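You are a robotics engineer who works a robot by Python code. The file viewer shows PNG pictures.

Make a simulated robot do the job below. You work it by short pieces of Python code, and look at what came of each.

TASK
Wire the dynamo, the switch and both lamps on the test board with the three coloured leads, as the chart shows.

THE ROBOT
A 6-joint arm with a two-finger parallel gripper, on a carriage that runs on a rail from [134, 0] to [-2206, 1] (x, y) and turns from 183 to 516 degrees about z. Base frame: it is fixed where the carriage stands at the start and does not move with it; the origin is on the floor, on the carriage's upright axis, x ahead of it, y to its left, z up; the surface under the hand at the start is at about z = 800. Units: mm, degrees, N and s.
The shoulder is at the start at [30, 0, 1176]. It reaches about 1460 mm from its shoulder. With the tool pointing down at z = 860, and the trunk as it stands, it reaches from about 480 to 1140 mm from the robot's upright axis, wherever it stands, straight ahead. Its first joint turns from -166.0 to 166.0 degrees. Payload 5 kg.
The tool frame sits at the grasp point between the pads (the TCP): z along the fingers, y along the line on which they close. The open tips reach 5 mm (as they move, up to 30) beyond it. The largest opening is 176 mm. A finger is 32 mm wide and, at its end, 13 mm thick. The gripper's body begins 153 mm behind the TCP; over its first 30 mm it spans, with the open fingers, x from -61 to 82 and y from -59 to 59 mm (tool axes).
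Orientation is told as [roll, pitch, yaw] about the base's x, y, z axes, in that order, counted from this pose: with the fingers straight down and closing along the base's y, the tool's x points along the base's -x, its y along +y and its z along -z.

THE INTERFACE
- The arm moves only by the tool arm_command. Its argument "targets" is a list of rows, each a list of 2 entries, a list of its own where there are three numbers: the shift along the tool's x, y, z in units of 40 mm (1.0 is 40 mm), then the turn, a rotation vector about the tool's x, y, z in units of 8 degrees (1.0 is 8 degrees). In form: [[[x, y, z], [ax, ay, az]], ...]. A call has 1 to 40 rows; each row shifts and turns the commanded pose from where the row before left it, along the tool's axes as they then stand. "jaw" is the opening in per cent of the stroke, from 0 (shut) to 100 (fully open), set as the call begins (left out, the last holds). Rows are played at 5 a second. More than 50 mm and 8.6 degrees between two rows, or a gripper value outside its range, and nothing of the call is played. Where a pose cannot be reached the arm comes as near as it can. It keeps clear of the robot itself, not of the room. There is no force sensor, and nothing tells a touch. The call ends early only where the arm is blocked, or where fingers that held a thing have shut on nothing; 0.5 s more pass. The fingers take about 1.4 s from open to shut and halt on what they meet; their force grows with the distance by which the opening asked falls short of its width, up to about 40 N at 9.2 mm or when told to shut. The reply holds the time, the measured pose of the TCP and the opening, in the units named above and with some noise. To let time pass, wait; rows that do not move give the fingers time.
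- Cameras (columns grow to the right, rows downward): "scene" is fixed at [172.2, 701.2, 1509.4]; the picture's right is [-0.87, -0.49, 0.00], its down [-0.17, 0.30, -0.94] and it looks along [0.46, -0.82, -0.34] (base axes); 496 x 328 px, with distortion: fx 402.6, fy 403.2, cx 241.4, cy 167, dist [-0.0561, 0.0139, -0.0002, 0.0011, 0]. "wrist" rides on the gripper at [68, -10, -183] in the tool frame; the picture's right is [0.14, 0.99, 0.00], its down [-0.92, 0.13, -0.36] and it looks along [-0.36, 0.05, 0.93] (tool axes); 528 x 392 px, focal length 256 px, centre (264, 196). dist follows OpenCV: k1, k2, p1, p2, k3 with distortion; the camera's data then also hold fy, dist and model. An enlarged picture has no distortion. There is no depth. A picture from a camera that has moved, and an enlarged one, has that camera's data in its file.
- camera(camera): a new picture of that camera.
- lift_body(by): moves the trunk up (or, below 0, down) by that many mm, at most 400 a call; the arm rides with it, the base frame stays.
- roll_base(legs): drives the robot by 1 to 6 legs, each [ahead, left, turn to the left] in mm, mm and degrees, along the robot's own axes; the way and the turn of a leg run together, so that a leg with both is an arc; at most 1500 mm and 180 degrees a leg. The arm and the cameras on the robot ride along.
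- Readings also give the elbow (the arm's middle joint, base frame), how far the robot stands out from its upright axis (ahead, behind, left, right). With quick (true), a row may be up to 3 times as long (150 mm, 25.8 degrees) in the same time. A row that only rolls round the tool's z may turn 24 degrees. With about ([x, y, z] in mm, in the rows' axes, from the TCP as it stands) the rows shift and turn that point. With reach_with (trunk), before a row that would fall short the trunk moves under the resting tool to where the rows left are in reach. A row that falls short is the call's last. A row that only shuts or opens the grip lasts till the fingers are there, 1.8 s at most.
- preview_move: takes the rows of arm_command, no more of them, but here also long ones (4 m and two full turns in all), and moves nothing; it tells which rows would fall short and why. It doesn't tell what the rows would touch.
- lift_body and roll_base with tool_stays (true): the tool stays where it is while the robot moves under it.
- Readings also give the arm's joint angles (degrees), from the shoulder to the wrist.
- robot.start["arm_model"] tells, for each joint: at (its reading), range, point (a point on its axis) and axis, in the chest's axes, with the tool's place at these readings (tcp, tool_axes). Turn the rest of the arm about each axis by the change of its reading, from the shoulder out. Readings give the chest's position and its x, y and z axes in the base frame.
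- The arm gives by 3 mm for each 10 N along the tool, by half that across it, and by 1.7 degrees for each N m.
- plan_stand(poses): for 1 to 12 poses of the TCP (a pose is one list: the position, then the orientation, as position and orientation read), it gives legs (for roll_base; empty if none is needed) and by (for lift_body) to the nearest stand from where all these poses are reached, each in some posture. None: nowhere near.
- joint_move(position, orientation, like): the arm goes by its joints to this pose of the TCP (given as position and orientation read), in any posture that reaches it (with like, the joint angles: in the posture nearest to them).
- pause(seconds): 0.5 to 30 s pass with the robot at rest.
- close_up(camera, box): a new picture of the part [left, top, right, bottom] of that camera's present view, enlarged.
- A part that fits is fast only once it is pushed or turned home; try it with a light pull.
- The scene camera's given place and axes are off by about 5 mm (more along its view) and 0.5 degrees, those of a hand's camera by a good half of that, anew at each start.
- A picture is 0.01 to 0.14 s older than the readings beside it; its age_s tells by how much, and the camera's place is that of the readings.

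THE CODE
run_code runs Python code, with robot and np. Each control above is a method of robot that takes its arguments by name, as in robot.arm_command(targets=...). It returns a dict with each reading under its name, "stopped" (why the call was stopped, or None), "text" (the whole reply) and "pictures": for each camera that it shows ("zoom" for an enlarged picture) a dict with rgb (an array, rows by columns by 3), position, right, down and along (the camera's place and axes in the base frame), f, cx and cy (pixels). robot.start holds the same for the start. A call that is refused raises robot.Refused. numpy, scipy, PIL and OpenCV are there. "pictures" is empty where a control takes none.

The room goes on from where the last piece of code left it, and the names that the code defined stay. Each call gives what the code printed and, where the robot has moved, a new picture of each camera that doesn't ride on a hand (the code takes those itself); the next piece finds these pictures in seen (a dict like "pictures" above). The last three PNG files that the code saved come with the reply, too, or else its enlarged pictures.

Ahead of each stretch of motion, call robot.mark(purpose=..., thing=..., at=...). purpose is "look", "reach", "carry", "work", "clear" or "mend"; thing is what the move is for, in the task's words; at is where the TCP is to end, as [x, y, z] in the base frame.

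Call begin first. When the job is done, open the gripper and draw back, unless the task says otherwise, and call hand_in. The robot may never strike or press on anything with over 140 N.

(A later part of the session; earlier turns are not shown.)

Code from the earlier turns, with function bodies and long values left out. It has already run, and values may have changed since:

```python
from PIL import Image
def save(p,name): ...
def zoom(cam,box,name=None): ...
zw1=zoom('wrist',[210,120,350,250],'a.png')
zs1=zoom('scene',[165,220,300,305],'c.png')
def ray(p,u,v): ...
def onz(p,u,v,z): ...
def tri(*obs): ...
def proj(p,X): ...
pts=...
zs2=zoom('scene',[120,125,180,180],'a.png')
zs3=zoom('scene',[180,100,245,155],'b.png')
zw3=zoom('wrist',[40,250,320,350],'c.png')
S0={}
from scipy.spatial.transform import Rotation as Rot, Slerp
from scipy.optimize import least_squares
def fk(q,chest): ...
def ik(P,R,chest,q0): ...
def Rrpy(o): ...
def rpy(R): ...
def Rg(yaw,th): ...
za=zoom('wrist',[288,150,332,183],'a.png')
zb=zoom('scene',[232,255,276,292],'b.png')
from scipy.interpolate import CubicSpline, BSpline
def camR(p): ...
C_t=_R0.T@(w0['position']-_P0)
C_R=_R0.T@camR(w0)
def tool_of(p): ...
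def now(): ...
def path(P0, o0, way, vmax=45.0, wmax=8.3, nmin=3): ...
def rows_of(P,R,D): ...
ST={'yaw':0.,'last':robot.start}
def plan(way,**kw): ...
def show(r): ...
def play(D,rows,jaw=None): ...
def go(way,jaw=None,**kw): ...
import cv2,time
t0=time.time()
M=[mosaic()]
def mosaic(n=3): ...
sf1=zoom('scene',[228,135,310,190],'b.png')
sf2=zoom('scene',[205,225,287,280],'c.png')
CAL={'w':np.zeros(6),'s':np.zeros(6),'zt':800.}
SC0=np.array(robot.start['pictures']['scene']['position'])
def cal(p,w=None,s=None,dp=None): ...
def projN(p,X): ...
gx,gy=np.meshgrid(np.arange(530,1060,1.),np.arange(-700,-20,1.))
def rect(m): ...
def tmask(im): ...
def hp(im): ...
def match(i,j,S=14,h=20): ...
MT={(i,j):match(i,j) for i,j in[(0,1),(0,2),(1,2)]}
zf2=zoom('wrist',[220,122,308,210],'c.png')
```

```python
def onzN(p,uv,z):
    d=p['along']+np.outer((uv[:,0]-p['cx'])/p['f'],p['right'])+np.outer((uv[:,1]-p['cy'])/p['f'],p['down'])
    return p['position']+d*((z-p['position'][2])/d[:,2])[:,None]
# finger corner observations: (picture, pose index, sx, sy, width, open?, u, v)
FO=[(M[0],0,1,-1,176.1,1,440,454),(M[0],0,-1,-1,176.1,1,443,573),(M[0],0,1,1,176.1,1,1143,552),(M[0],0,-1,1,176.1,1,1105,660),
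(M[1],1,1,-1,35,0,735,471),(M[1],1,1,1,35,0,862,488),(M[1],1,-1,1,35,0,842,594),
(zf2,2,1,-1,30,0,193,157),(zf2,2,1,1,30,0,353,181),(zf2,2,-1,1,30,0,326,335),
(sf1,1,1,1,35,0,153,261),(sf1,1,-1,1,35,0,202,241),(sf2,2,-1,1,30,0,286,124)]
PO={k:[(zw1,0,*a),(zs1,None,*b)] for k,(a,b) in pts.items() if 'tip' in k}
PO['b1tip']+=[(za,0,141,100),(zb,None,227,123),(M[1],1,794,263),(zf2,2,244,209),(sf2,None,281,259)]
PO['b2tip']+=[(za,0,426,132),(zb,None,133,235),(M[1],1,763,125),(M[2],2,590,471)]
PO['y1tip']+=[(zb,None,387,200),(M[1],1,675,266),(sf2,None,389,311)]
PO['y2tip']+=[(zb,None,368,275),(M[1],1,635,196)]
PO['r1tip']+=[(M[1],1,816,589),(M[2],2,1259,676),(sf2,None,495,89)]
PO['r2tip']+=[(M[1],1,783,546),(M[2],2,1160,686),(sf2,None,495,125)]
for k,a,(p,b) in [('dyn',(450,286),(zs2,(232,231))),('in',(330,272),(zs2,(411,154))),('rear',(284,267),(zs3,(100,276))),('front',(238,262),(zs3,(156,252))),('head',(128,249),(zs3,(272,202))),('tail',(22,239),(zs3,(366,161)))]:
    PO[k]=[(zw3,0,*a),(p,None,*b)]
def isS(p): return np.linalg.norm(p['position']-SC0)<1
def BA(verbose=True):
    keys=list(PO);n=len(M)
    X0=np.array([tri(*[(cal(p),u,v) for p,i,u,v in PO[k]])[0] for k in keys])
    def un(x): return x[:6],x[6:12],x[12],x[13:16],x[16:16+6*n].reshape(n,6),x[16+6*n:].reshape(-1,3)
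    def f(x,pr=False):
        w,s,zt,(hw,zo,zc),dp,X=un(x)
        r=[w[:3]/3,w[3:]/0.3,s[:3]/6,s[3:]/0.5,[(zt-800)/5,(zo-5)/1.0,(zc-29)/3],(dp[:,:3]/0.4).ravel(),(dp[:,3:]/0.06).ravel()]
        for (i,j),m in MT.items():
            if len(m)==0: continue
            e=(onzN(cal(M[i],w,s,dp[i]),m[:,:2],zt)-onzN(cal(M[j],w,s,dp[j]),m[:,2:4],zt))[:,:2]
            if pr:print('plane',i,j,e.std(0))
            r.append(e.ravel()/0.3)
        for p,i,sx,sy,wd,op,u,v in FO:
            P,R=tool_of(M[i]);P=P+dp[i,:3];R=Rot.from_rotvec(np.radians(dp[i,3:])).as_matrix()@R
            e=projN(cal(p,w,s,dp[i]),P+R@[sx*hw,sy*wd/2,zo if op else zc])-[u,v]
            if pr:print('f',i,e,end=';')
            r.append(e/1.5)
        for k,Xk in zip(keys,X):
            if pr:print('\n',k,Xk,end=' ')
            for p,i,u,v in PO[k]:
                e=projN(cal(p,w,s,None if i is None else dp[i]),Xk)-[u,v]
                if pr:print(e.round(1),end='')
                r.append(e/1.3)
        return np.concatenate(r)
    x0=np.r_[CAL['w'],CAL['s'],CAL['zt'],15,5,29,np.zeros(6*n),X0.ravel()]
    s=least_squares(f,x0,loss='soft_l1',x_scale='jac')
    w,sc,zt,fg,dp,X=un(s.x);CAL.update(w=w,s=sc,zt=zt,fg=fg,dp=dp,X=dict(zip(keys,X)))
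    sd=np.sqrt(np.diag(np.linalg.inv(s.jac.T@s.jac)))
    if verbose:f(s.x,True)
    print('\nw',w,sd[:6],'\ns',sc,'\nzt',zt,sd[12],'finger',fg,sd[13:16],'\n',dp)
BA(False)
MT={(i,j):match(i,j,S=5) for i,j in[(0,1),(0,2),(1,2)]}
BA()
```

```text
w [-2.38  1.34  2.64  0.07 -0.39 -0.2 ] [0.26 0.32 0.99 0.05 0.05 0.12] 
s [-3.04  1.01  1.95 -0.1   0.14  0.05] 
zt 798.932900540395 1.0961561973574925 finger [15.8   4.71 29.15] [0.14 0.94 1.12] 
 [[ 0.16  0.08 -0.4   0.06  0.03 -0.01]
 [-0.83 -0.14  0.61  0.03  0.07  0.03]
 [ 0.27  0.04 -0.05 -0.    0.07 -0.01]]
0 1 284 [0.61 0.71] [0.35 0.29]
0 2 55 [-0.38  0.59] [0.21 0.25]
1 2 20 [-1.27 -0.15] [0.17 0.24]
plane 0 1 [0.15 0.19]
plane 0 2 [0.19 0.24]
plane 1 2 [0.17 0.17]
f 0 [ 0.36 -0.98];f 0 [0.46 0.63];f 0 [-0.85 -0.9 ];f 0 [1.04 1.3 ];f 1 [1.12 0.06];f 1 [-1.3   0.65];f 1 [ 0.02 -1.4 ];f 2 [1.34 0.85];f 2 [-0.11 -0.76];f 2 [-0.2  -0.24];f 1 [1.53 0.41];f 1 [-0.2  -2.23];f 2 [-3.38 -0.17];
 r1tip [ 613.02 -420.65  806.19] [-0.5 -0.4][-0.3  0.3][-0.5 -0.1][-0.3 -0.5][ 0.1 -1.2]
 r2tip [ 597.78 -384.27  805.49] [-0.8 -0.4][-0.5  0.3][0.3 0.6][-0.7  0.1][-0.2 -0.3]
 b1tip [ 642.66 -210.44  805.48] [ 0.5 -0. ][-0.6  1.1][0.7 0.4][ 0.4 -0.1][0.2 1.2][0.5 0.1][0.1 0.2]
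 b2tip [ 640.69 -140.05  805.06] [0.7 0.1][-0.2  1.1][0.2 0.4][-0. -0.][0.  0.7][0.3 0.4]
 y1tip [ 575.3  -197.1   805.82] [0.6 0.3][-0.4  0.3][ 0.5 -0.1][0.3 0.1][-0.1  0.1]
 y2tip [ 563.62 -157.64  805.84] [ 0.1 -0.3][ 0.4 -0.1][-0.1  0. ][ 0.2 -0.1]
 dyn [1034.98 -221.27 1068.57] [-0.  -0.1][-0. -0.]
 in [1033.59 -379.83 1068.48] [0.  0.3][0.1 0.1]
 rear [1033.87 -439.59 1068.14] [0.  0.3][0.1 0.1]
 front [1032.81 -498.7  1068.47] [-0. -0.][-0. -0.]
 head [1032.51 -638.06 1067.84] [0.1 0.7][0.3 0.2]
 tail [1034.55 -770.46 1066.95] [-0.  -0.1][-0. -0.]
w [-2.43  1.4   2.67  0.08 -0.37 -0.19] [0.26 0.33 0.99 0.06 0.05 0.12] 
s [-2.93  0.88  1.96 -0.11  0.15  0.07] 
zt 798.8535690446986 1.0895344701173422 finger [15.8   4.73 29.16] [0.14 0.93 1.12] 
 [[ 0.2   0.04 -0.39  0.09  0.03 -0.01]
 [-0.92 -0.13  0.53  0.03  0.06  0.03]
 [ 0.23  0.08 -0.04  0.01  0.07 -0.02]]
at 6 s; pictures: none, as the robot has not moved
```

```python
PL={'r':6.5,'L':26.,'pin':10.,'rp':2.5,'boot':10.}
def circ(c,a,r,n=48):
    a=a/np.linalg.norm(a);u=np.cross(a,[0.01,0.02,1]);u/=np.linalg.norm(u);v=np.cross(a,u)
    t=np.linspace(0,2*np.pi,n,endpoint=False)
    return c+r*(np.outer(np.cos(t),u)+np.outer(np.sin(t),v))
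def dirv(h,e=0):
    h,e=np.radians([h,e]);return np.array([np.cos(h)*np.cos(e),np.sin(h)*np.cos(e),np.sin(e)])
def plugcurves(F,a):
    return [circ(F,a,PL['r']),circ(F-a*PL['L'],a,PL['r']),circ(F+a*(PL['pin']-PL['rp']),a,PL['rp']),np.array([F+a*PL['pin'],F+a*(PL['pin']-2)]),circ(F-a*(PL['L']+PL['boot']),a,2.7)]
def overlay(p,curves,name,k=2):
    im=cv2.resize(np.asarray(p['rgb']).astype(np.uint8),None,fx=k,fy=k,interpolation=cv2.INTER_CUBIC);c=cal(p)
    for C in curves:
        cv2.polylines(im,[((projN(c,C)*k-0.5)*16).round().astype(np.int32)],True,(0,255,0),1,cv2.LINE_AA,4)
    if name:Image.fromarray(im).save(name)
    return im
c=cal(zf2,dp=CAL['dp'][2]);zc=CAL['zt']+6.5
for n,uv in dict(tip=(244,209),fl=(224,171),fr=(275,177),rl=(241,73),rr=(293,80),boot=(274,35)).items():print(n,onz(c,*uv,zc))
F=(onz(c,224,171,zc)+onz(c,275,177,zc))/2
d=onz(c,244,209,zc)-onz(c,274,35,zc);h=np.degrees(np.arctan2(d[1],d[0]));print(F,h,np.linalg.norm(d))
overlay(zf2,plugcurves(F,dirv(h)),'a.png');overlay(sf2,plugcurves(F,dirv(h)),'b.png');overlay(za,plugcurves(F,dirv(h)),'c.png');
```

```text
tip [ 642.61 -210.32  805.35]
fl [ 651.59 -203.39  805.35]
fr [ 652.89 -216.    805.35]
rl [ 676.95 -202.41  805.35]
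rr [ 678.04 -214.72  805.35]
boot [ 687.52 -208.01  805.35]
[ 652.24 -209.7   805.35] -177.05470984937926 44.972729049117056
at 6 s; pictures: a.png, b.png, c.png
```

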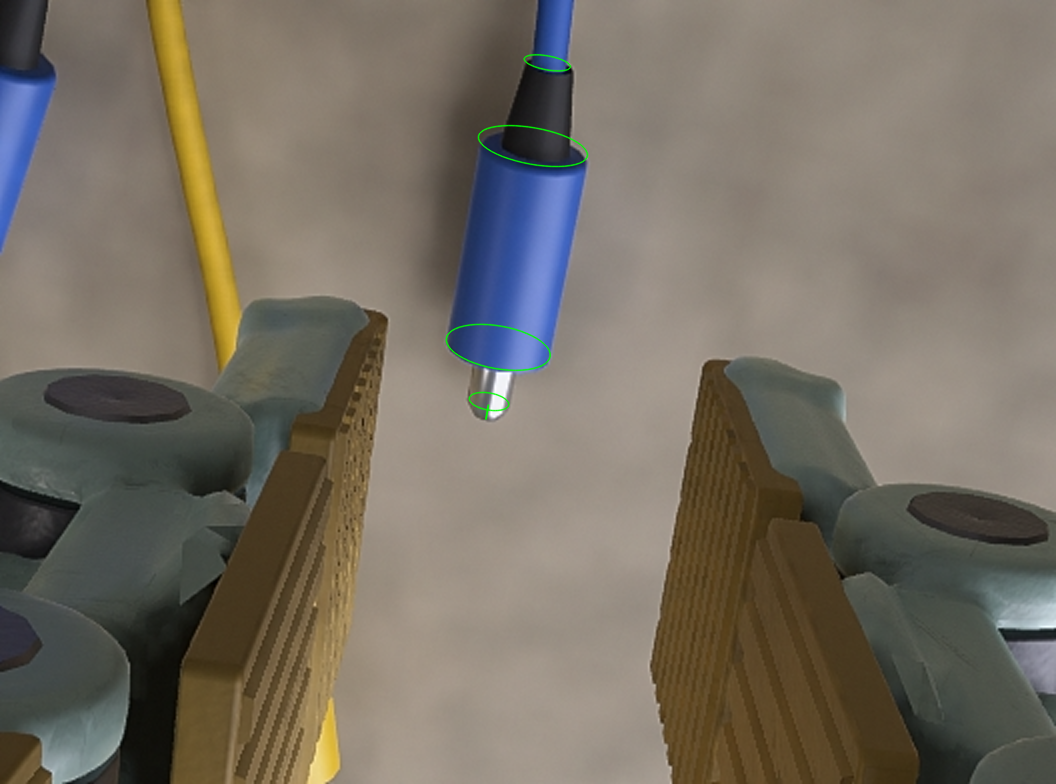

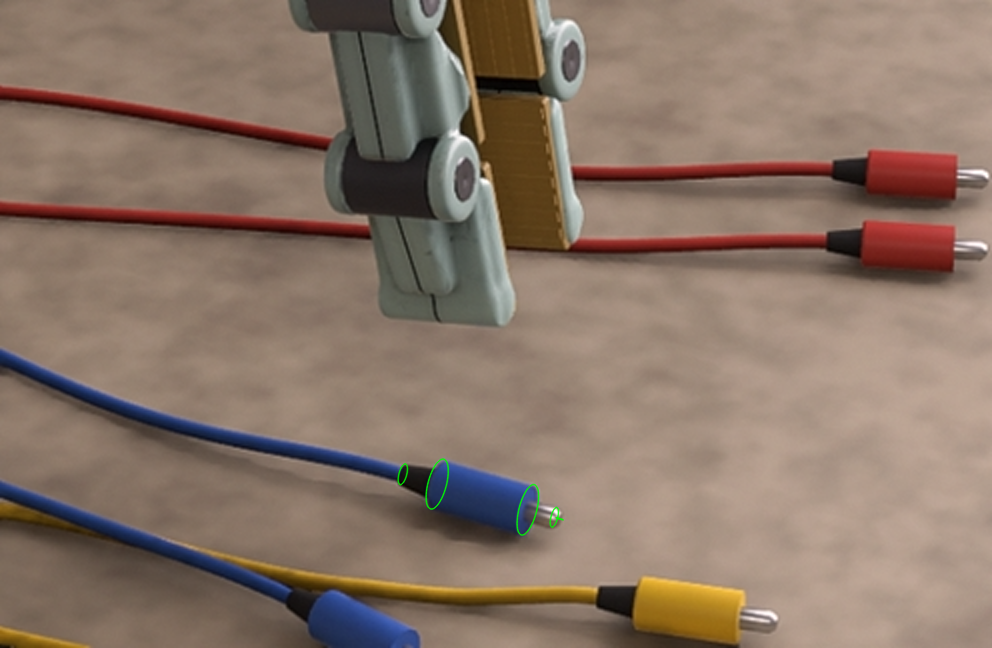

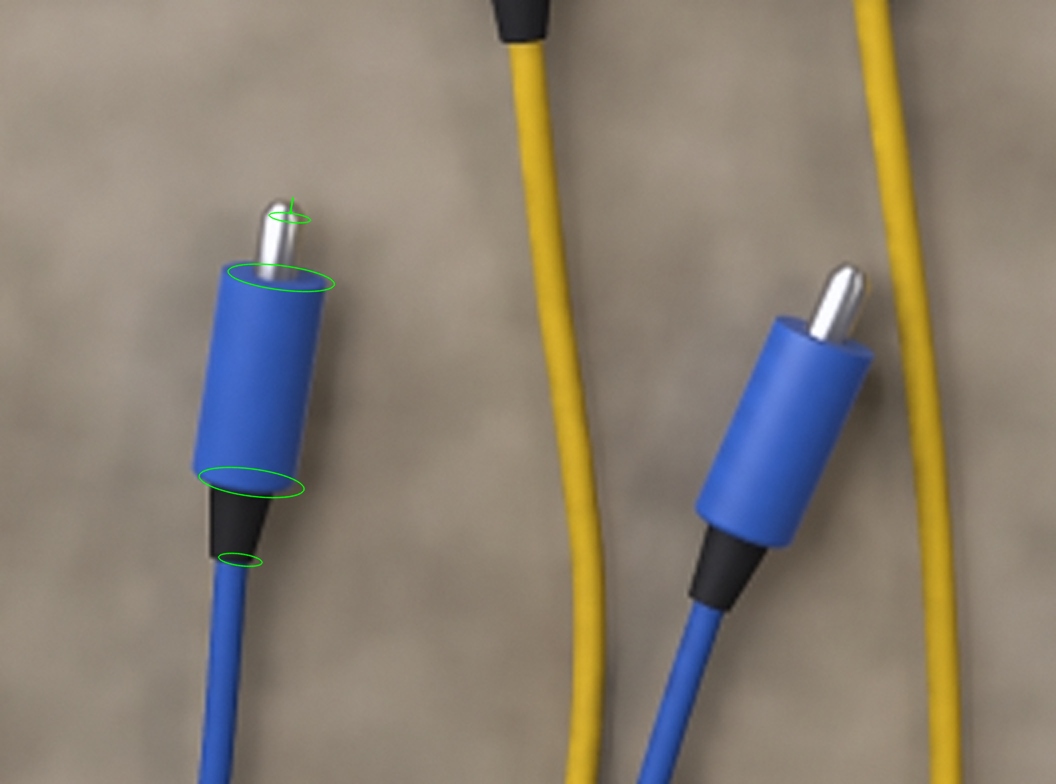

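```python
PL['L']=25.5
def grasp_pose(F,h,th=10,back=4.,clear=1.0):
    R=Rrpy([0,-th,h]);a=dirv(h)
    fc=R@[-16,0,29.4];rc=R@[16,0,29.4]
    P=np.array(F)-a*back-fc;P[2]=CAL['zt']+clear-rc[2]
    return P,[0,-th,h]
def zat(cam,X,w=88,name=None):
    p=robot.camera(camera=cam)['pictures'][cam];u,v=projN(cal(p),np.array(X,float))
    H,W=np.asarray(p['rgb']).shape[:2];h=w*H/W
    if cam=='scene':
        x,y=(u-p['cx'])/p['f'],(v-p['cy'])/p['f'];k=1-0.0561*(x*x+y*y);u=p['cx']+x*k*p['f'];v=p['cy']+y*k*p['f']
    u=np.clip(u,w/2,W-w/2);v=np.clip(v,h/2,H-h/2)
    return zoom(cam,[float(u-w/2),float(v-h/2),float(u+w/2),float(v+h/2)],name)
def padcurves(wd):
    P,R=now()
    return [np.array([P+R@[x,s*wd/2,z] for x,z in[(16,29.4),(-16,29.4),(-16,0),(16,0)]]) for s in(1,-1)]
G,o=grasp_pose(F,-176.8);print(G,o)
robot.mark(purpose='reach',thing='blue lead, first plug',at=G.tolist())
go([(G,o)],vmax=25)
z1=zat('wrist',F,88);z2=zat('scene',F+[15,0,10],42)
overlay(z1,plugcurves(F,dirv(h))+padcurves(30),'a.png');overlay(z2,plugcurves(F,dirv(h))+padcurves(30),'b.png');
```

```text
[ 677.07 -208.31  831.59] [0, -10, -176.8]
{'stopped': None, 'time': 7.8, 'position': [677.4, -206.2, 833.0], 'orientation': [-0.4, -10.1, -176.6], 'grip_width': 30.2, 'joint angles': [16.2, 48.0, 0.0, 109.5, -5.7, 32.2, 165.5], 'chest position': [-0.9, -0.3, 1175.9]}
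 aim [ 677.07 -208.31  831.59    0.    -10.   -176.8 ]  by cam [ 677.61 -207.55  831.48] [  -0.18  -10.   -176.63]
at 8 s; pictures: scene, a.png, b.png
```

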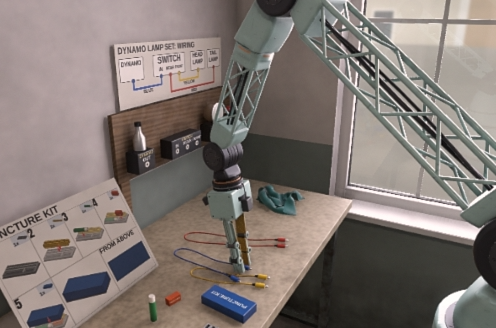

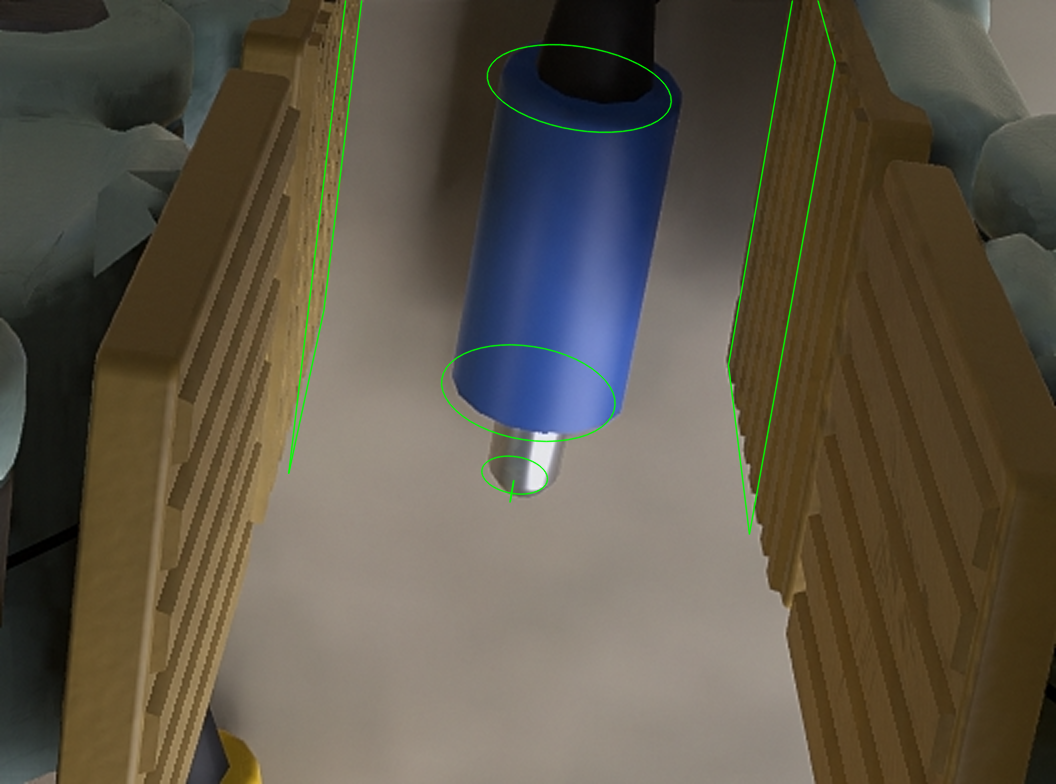

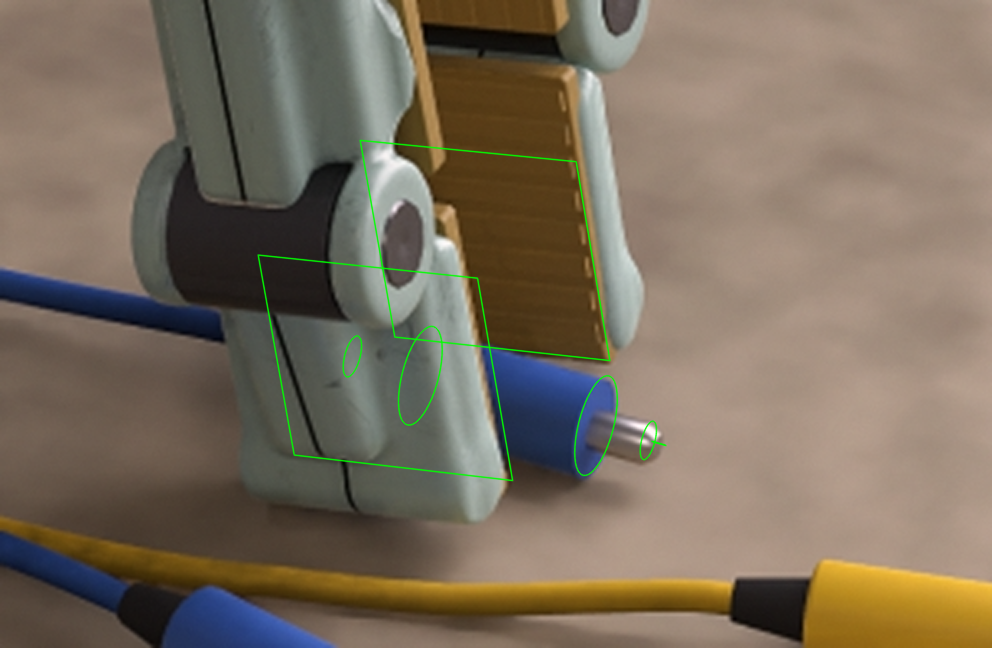

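```python
Z=[[[0,0,0],[0,0,0]]]
def grip(j):
    r=robot.arm_command(targets=Z,jaw=j);ST['last']=r;show(r);P,R=now();print(P,rpy(R));return r
grip(0)
z1=zat('wrist',F,88);z2=zat('scene',F+[15,0,10],42)
overlay(z1,plugcurves(F,dirv(h))+padcurves(12),'a.png');overlay(z2,plugcurves(F,dirv(h))+padcurves(12),'b.png');
def leadlen(p,uv):
    X=onzN(cal(p),np.array(uv,float),802);s=np.r_[0,np.cumsum(np.linalg.norm(np.diff(X,axis=0),axis=1))]
    Y=CubicSpline(s,X)(np.linspace(0,s[-1],200));return np.linalg.norm(np.diff(Y,axis=0),axis=1).sum()
print('blue',leadlen(zw1,[(317,161),(310,225),(290,285),(278,335),(300,356),(330,325),(355,240),(378,168)]))
print('red',leadlen(zw1,[(120,100),(150,185),(160,260),(167,335),(203,371),(230,335),(208,240),(162,91)]))
print('yellow',leadlen(zw1,[(354,96),(362,170),(357,245),(380,272),(406,245),(407,160),(398,89)]))
```

```text
{'stopped': None, 'time': 8.5, 'position': [677.5, -206.5, 832.9], 'orientation': [-0.2, -9.9, -177.0], 'grip_width': 12.9, 'joint angles': [16.2, 48.0, 0.0, 109.6, -5.8, 31.9, 166.0], 'chest position': [-0.8, -0.3, 1175.8]}
[ 676.84 -206.82  831.28] [  -0.12   -9.94 -176.92]
blue 469.3169504160293
red 661.2815235569605
yellow 406.44684324094226
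at 9 s; pictures: scene, a.png, b.png
```

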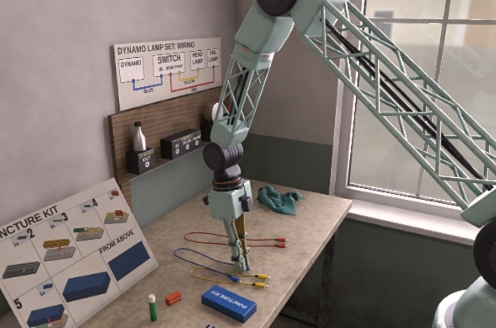

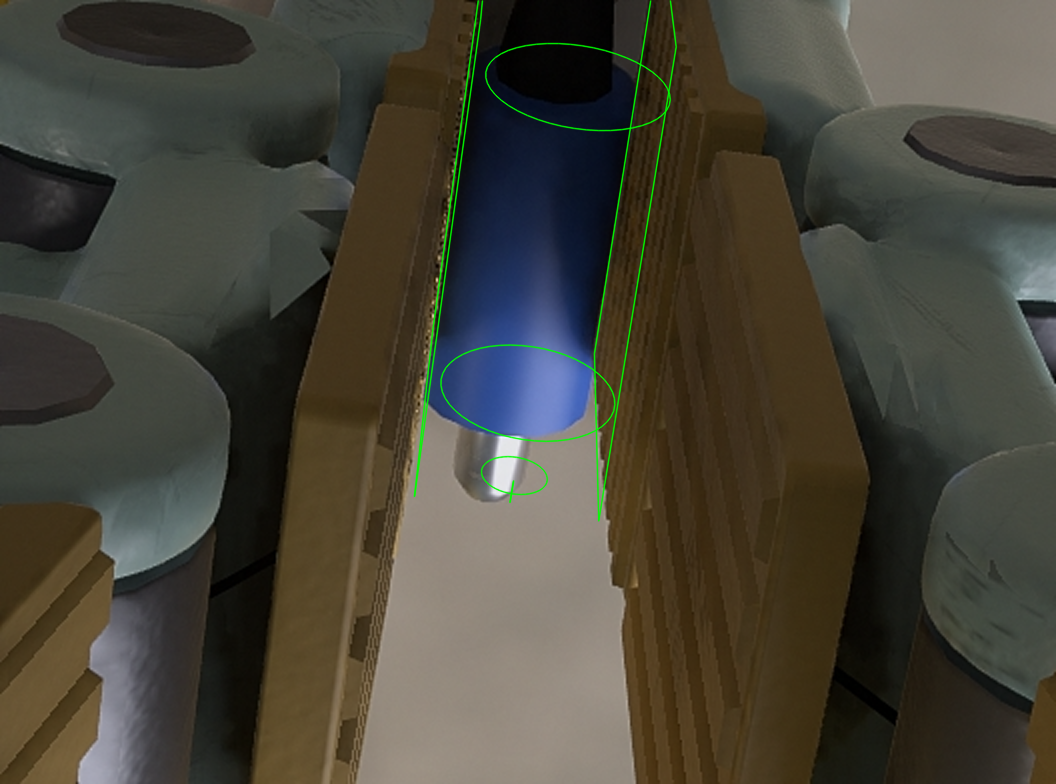

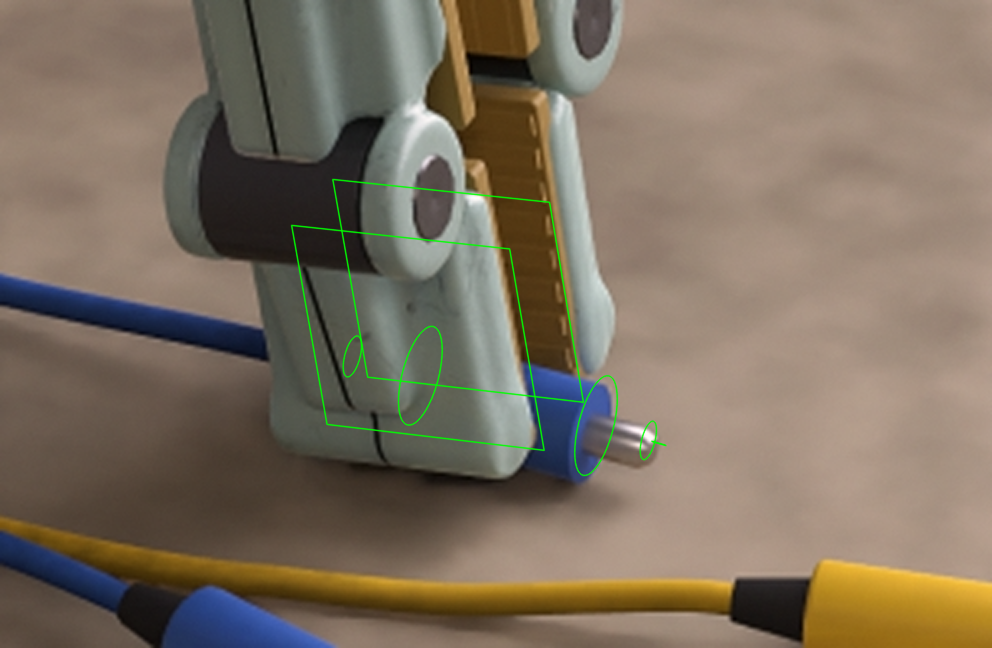

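```python
def inhand(p,u,v):
    P,R=tool_of(p);S=onz(cal(p),u,v,CAL['zt']+PL['r']);a=dirv(rpy(R)[2])
    return R.T@(S-P),R.T@a   # centre of the pin's round end and the axis, in the tool frame
Hs,Ha=inhand(z1,244,234.5);print(Hs,Ha)
robot.mark(purpose='carry',thing='blue lead to switch IN',at=[995,-380,1094])
go([([678,-210,950],[0,-10,-168]),([760,-430,1090],[0,-10,-80]),([880,-555,1105],[0,-10,-20])],vmax=36)
M.append(mosaic());save(M[-1],'a.png')
zz=zoom('scene',[150,200,300,300],'b.png')
P,R=now();z1=zat('wrist',P+R@Hs,88);overlay(z1,plugcurves(P+R@(Hs-7.5*Ha),R@Ha),'c.png');
```

```text
[-27.01  -0.45  31.05] [-0.98  0.    0.17]
{'stopped': None, 'time': 13.4, 'position': [879.8, -556.7, 1106.6], 'orientation': [0.0, -9.8, -20.0], 'grip_width': 12.9, 'joint angles': [34.0, 47.6, 0.0, 66.0, 2.8, 56.8, -15.3], 'chest position': [-0.8, -0.2, 1175.8]}
 aim [ 880. -555. 1105.    0.  -10.  -20.]  by cam [ 879.9  -555.84 1104.77] [ -0.1  -10.1  -20.09]
at 13 s; pictures: scene, a.png, b.png, c.png
```

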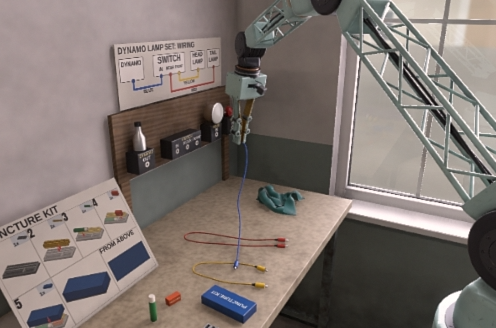

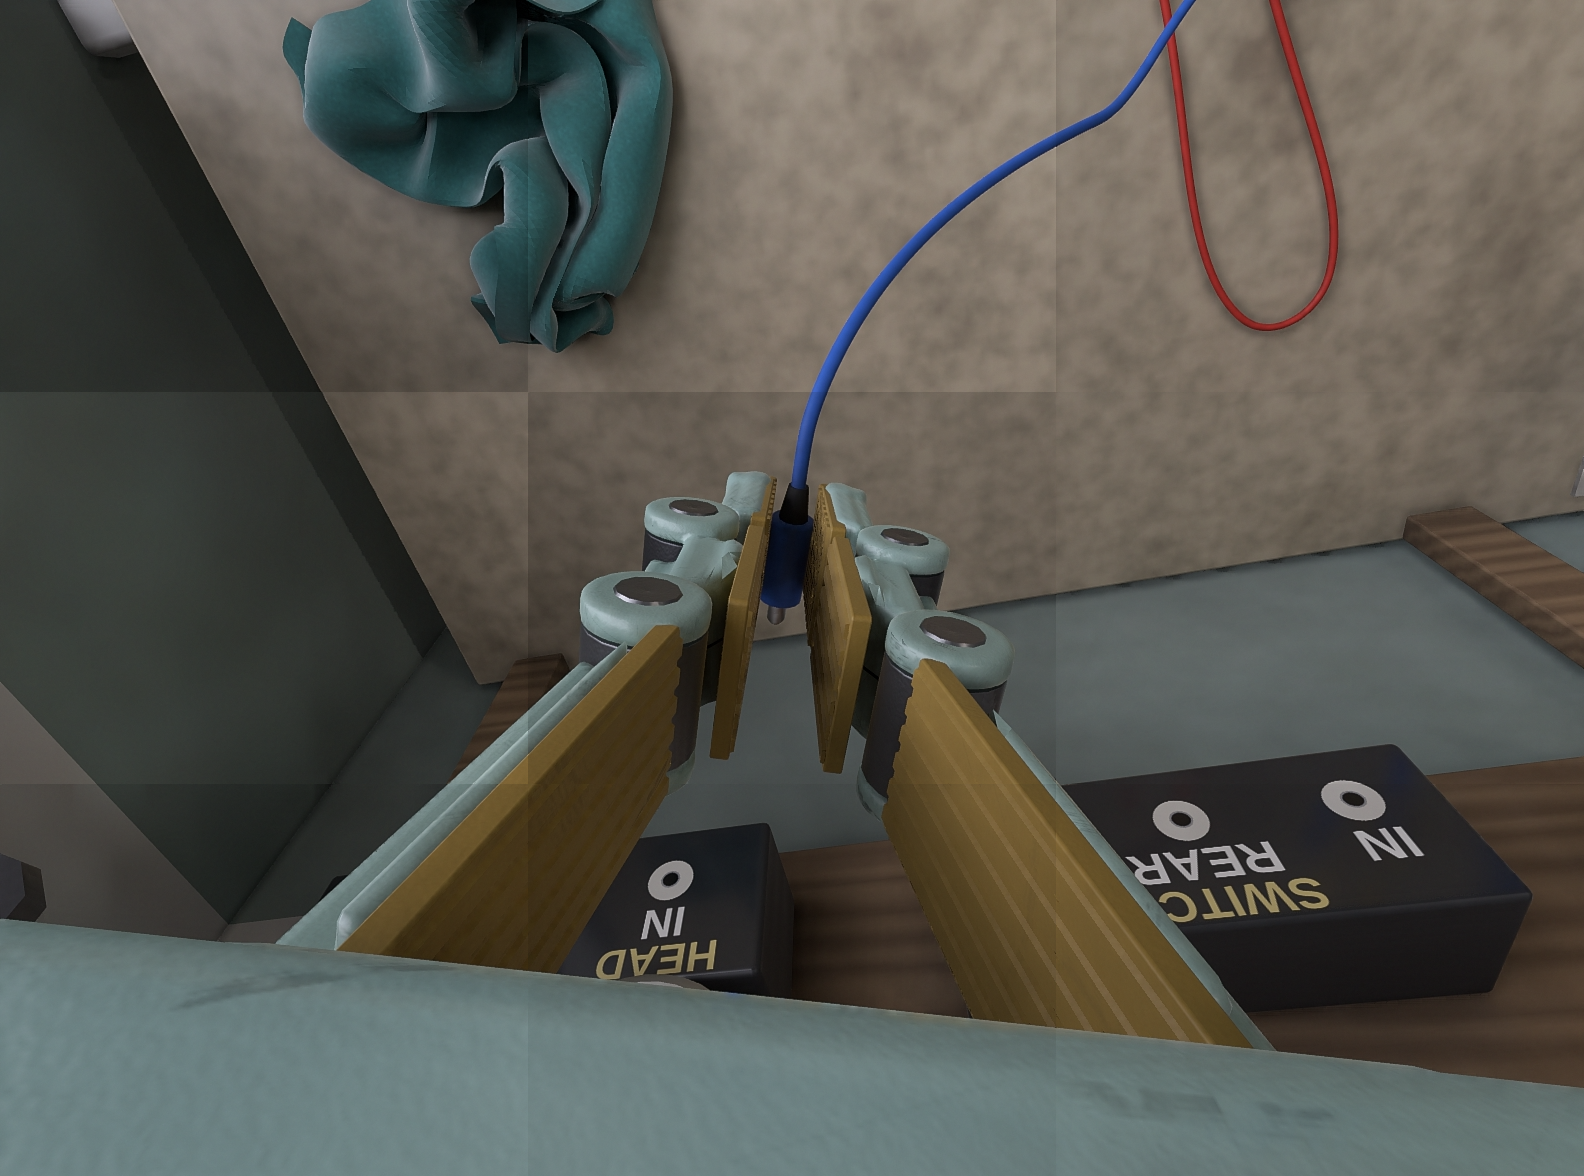

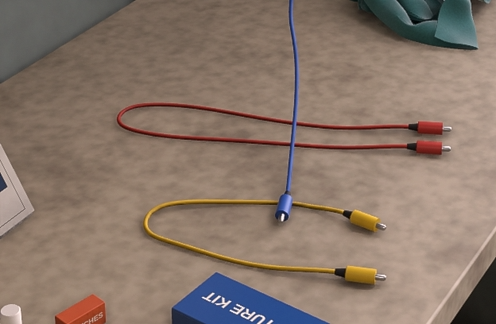

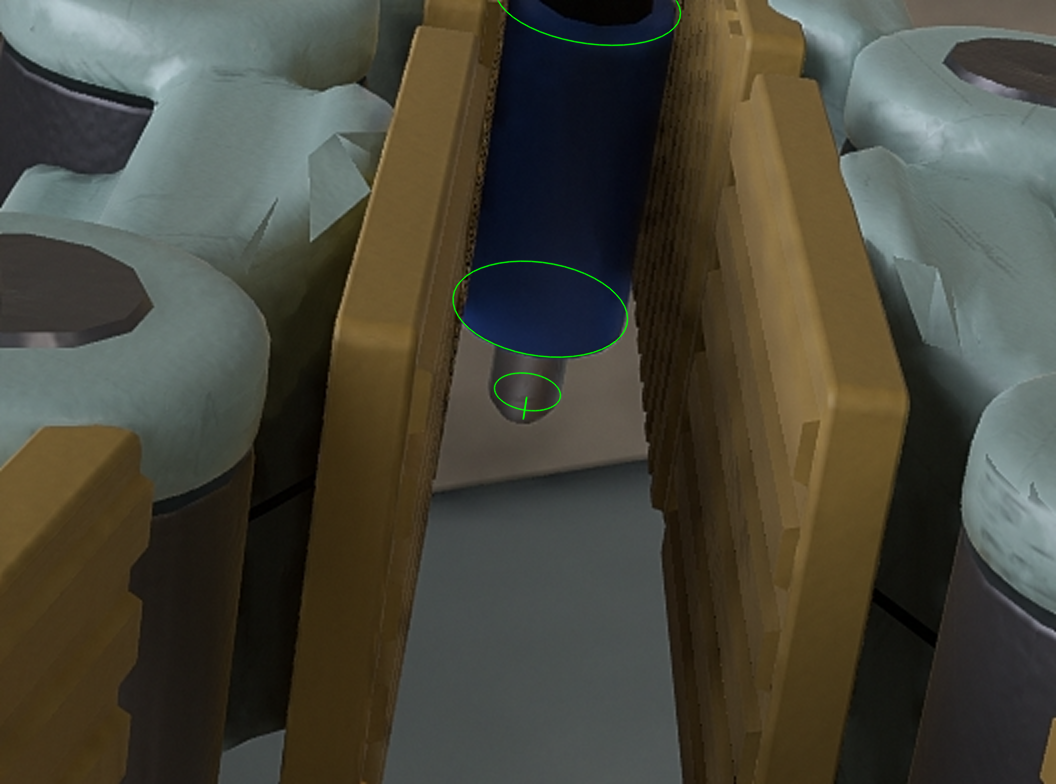

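```python
def sock_px(z,X):
    c=cal(z);uv=projN(c,X);g=np.asarray(z['rgb']).astype(np.float32).min(2)
    ring=projN(c,circ(X,np.array([1.,0,0]),9));rad=np.ptp(ring,axis=0).max()/2
    yy,xx=np.mgrid[:g.shape[0],:g.shape[1]];near=np.hypot(xx-uv[0],yy-uv[1])<rad*1.5
    lo,hi=np.percentile(g[near],[20,93]);m=(g>(lo+hi)/2).astype(np.uint8)
    cs,_=cv2.findContours(m,cv2.RETR_EXTERNAL,cv2.CHAIN_APPROX_NONE)
    cs=[k for k in cs if len(k)>30];k=min(cs,key=lambda k:np.linalg.norm(k[:,0].mean(0)-uv))
    e=cv2.fitEllipse(k)
    off=np.array(cv2.fitEllipse(ring.astype(np.float32))[0])-uv
    return np.array(e[0])+0.5-off,e[1],uv
def see_sock(k,cam,i,w=88,add=True):
    z=zat(cam,CAL['X'][k],w);uv,ax,pre=sock_px(z,CAL['X'][k]);print(k,cam,uv,np.array(ax),'pred',pre)
    if add:PO[k].append((z,i,*uv))
    return z
zs=[see_sock(k,'wrist',3) for k in('in','rear','head')];save(zs[0],'a.png')
for k in('dyn','in','rear','front','head'):see_sock(k,'scene',None,60)
go([([910,-613,1105],[0,-10,-12])],vmax=30)
zz=zoom('scene',[200,225,283,280],'b.png')
M.append(mosaic());save(M[-1],'c.png')
```

```text
in wrist [248.65 198.35] [ 72.45 131.99] pred [263.56 195.81]
rear wrist [252.66 198.51] [ 75.89 115.49] pred [263.76 196.02]
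head wrist [255.92 203.6 ] [69.23 97.22] pred [264.18 195.84]
dyn scene [249.96 162.7 ] [30.86 47.11] pred [249.22 162.07]
in scene [249.62 162.36] [25.61 42.85] pred [249.38 162.12]
rear scene [249.49 162.13] [23.73 41.56] pred [248.52 162.22]
front scene [249.2  162.18] [22.19 39.66] pred [249.12 162.18]
head scene [247.76 161.74] [19.19 37.33] pred [247.96 162.2 ]
{'stopped': None, 'time': 14.8, 'position': [909.8, -612.2, 1105.6], 'orientation': [0.4, -9.9, -11.9], 'grip_width': 12.9, 'joint angles': [36.2, 54.6, 0.0, 51.0, 4.9, 65.7, -26.1], 'chest position': [-0.9, -0.3, 1175.9]}
 aim [ 910. -613. 1105.    0.  -10.  -12.]  by cam [ 910.17 -611.57 1103.08] [  0.54  -9.93 -11.81]
at 15 s; pictures: scene, a.png, b.png, c.png
```

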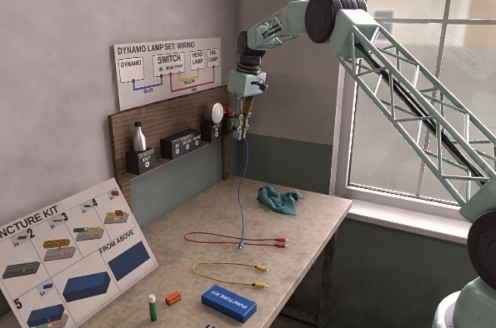

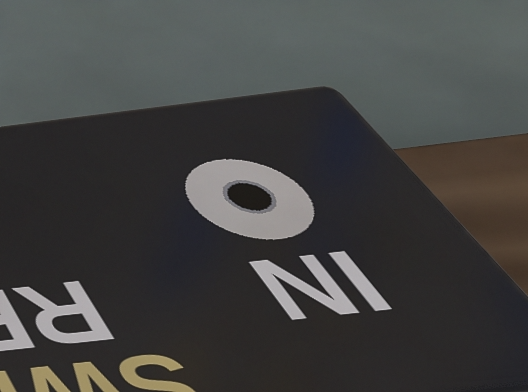

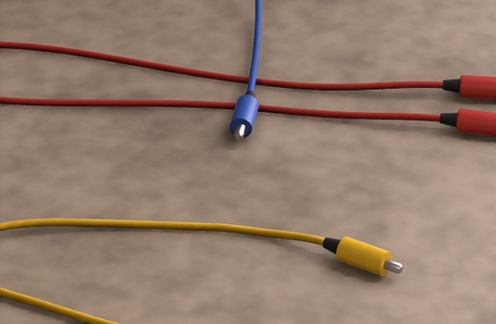

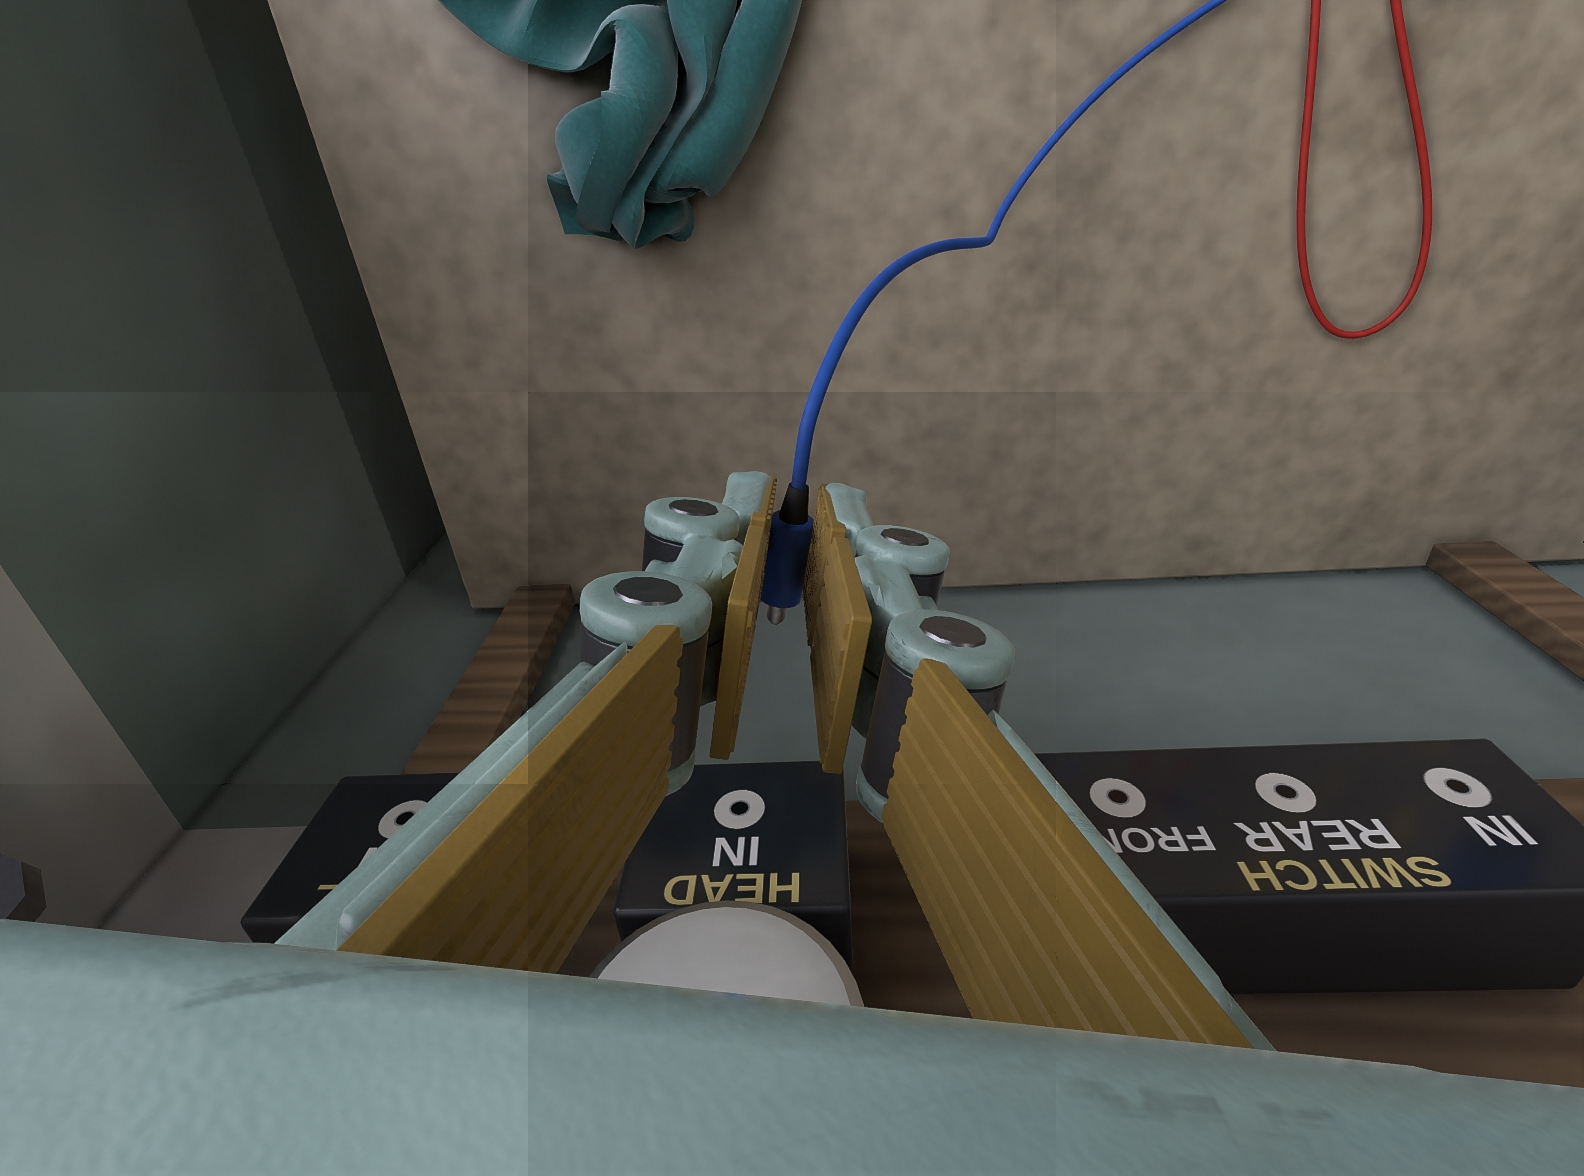

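```python
zs=[see_sock(k,'wrist',4) for k in('in','rear','front','head')]
PO['tail'].append((M[4],4,405,820))
for k in S0: PO[k]=[o for o in PO[k] if o[0] is not zw3 or k=='dyn']
for ij in[(0,3),(0,4),(1,3),(3,4)]:
    m=match(*ij,S=6);MT[ij]=m[::2]
BA()
print(onz(cal(zz),240,134,805.5),onz(cal(zz),249,98,805.5))
```

```text
in wrist [274.56 192.76] [ 62.04 141.27] pred [287.13 195.96]
rear wrist [254.73 192.66] [ 66.87 126.67] pred [264.03 196.03]
front wrist [250.48 194.95] [ 71.79 114.31] pred [263.65 195.94]
head wrist [256.75 197.48] [ 75.07 101.5 ] pred [264.14 195.8 ]
0 3 147 [ 1.94 -0.48] [0.31 0.57]
0 4 158 [0.67 0.87] [0.34 0.47]
1 3 120 [ 1.39 -1.31] [0.25 0.39]
3 4 127 [-1.18  1.31] [0.28 0.34]
plane 0 1 [0.15 0.19]
plane 0 2 [0.19 0.24]
plane 1 2 [0.17 0.17]
plane 0 3 [0.24 0.24]
plane 0 4 [0.22 0.22]
plane 1 3 [0.27 0.29]
plane 3 4 [0.22 0.25]
f 0 [ 0.94 -1.11];f 0 [0.8  0.69];f 0 [-1.18 -0.25];f 0 [0.57 2.  ];f 1 [ 1.48 -0.02];f 1 [-1.3   0.69];f 1 [-0.13 -1.41];f 2 [1.85 0.75];f 2 [-0.08 -0.71];f 2 [-0.38 -0.27];f 1 [1.56 0.01];f 1 [-0.04 -2.67];f 2 [-3.17  0.15];
 r1tip [ 613.57 -420.91  806.12] [-0.6 -0.5][-0.3  0.3][-0.5 -0.1][-0.3 -0.5][ 0.  -1.2]
 r2tip [ 598.28 -384.47  805.45] [-0.8 -0.4][-0.5  0.3][0.3 0.6][-0.7  0. ][-0.2 -0.3]
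 b1tip [ 642.97 -210.35  805.51] [ 0.5 -0. ][-0.6  1.1][0.7 0.4][ 0.3 -0.1][0.2 1.2][0.5 0.2][0.  0.2]
 b2tip [ 640.9  -139.89  805.13] [0.7 0.1][-0.2  1.1][0.2 0.3][-0.1 -0. ][-0.   0.7][0.4 0.4]
 y1tip [ 575.59 -197.07  805.85] [0.6 0.4][-0.4  0.3][ 0.5 -0.1][0.4 0.1][-0.   0.1]
 y2tip [ 563.86 -157.57  805.89] [ 0.1 -0.2][ 0.4 -0.1][-0.  0.][ 0.3 -0.2]
 dyn [1034.87 -220.88 1068.35] [-0.1 -0.9][0.2 0.2][-0.4 -0.3]
 in [1034.21 -380.19 1067.93] [0.3 0.5][0.  0.4][0.1 0.3][ 0.  -0.2]
 rear [1034.31 -440.09 1067.8 ] [0.7 0.2][0.2 0.4][-0.1  0.2][-0.1 -0.2]
 front [1034.28 -500.05 1067.84] [0.1 0.1][0.  0.1][0.  0.1]
 head [1034.39 -639.85 1067.56] [ 0.1 -0.2][0.6 0.3][-0.  -0.2][-0.4 -0.4]
 tail [1035.08 -769.79 1067.39] [-0.3 -0.3][-0.1 -0.2]
w [-2.42  1.15  1.8   0.05 -0.34 -0.27] [0.24 0.24 1.16 0.05 0.04 0.07] 
s [-2.69  0.85  0.91 -0.07  0.14  0.04] 
zt 798.8647430529985 1.3580348300743108 finger [15.83  4.07 28.91] [0.14 1.17 1.31] 
 [[ 0.81 -0.13 -0.32  0.07  0.01 -0.01]
 [-0.47 -0.21  0.26 -0.    0.1   0.02]
 [ 0.4   0.16 -0.49  0.02  0.1  -0.02]
 [-0.96  0.28 -0.01  0.15  0.03  0.07]
 [ 0.04 -0.06  0.77 -0.03  0.02 -0.03]]
[ 732.21 -298.34  805.5 ] [ 746.72 -334.75  805.5 ]
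at 15 s; pictures: 142_zoom.png, 144_zoom.png, 146_zoom.png
```

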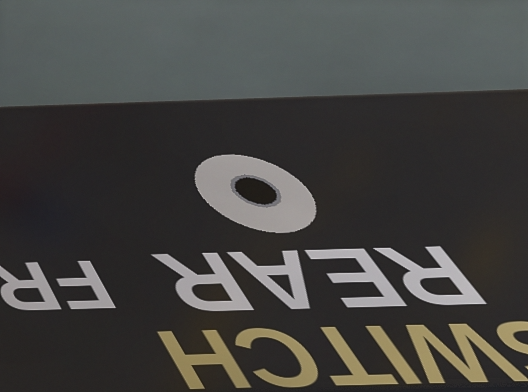

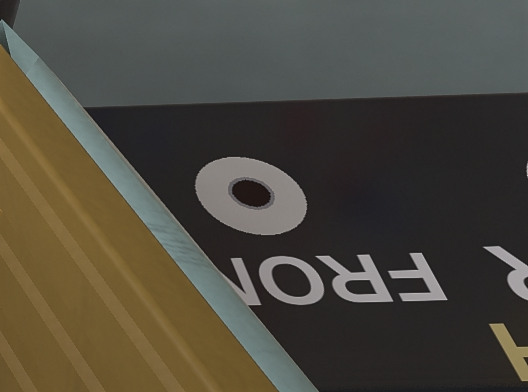

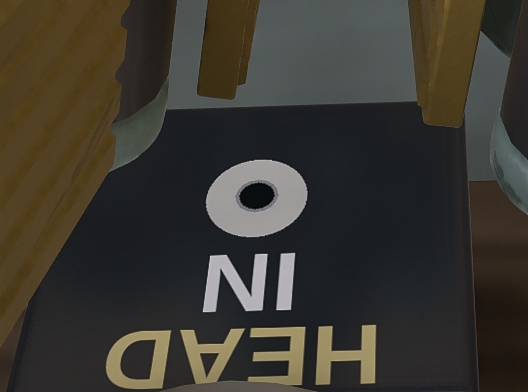

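```python
def toolpt(p,u,v,ztool):
    P,R=tool_of(p);o,d=ray(cal(p),u,v);o=R.T@(o-P);d=R.T@d
    return o+d*(ztool-o[2])/d[2]
Hs=toolpt(z1,263,195.5,31.05);print(Hs)
def ins_pose(k,gap,th=10,roll=0):
    # gap: pin tip to socket face (negative: inside)
    R=Rot.from_euler('x',roll,degrees=True).as_matrix()@Rrpy([0,-th,0])
    return CAL['X'][k]-[gap+2.5,0,0]-R@Hs,rpy(R)
def check(k,sw=42):
    P,R=now();S=CAL['X'][k];T=P+R@Hs
    zw=zat('wrist',T+[6,0,0],66);zs=zat('scene',T+[-5,0,5],sw)
    cur=plugcurves(P+R@(Hs-7.5*Ha),R@Ha)+[circ(S,np.array([1.,0,0]),10),circ(S,np.array([1.,0,0]),3.3)]
    overlay(zw,cur,'a.png');a=overlay(zs,cur,None);b=overlay(zs,[],None)
    Image.fromarray(np.hstack([a[:,200:800],b[:,200:800]])).save('b.png')
    print('tip-socket',T+2.5*R@Ha-S,'axis',R@Ha);return zw,zs
G,o=ins_pose('in',12);print(G,o)
robot.mark(purpose='carry',thing='blue lead to switch IN',at=G.tolist())
go([([935,-400,1097],[0,-10,0]),(G,o)],vmax=36)
zw,zs=check('in')
zz=zoom('scene',[160,200,290,285],'c.png')
```

```text
[-27.15  -0.55  31.05]
[ 987.58 -379.64 1093.79] [  0. -10.   0.]
{'stopped': None, 'time': 17.5, 'position': [986.3, -381.4, 1097.2], 'orientation': [-0.2, -9.9, -0.4], 'grip_width': 12.9, 'joint angles': [22.9, 49.7, 0.0, 62.7, 4.2, 58.4, -24.3], 'chest position': [-0.9, -0.3, 1175.8]}
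 aim [ 987.58 -379.64 1093.79    0.    -10.      0.  ]  by cam [ 987.77 -380.15 1094.27] [ -0.08 -10.04  -0.42]
tip-socket [-11.69  -0.71   0.51] axis [ 1.   -0.01  0.  ]
at 18 s; pictures: scene, a.png, b.png, c.png
```

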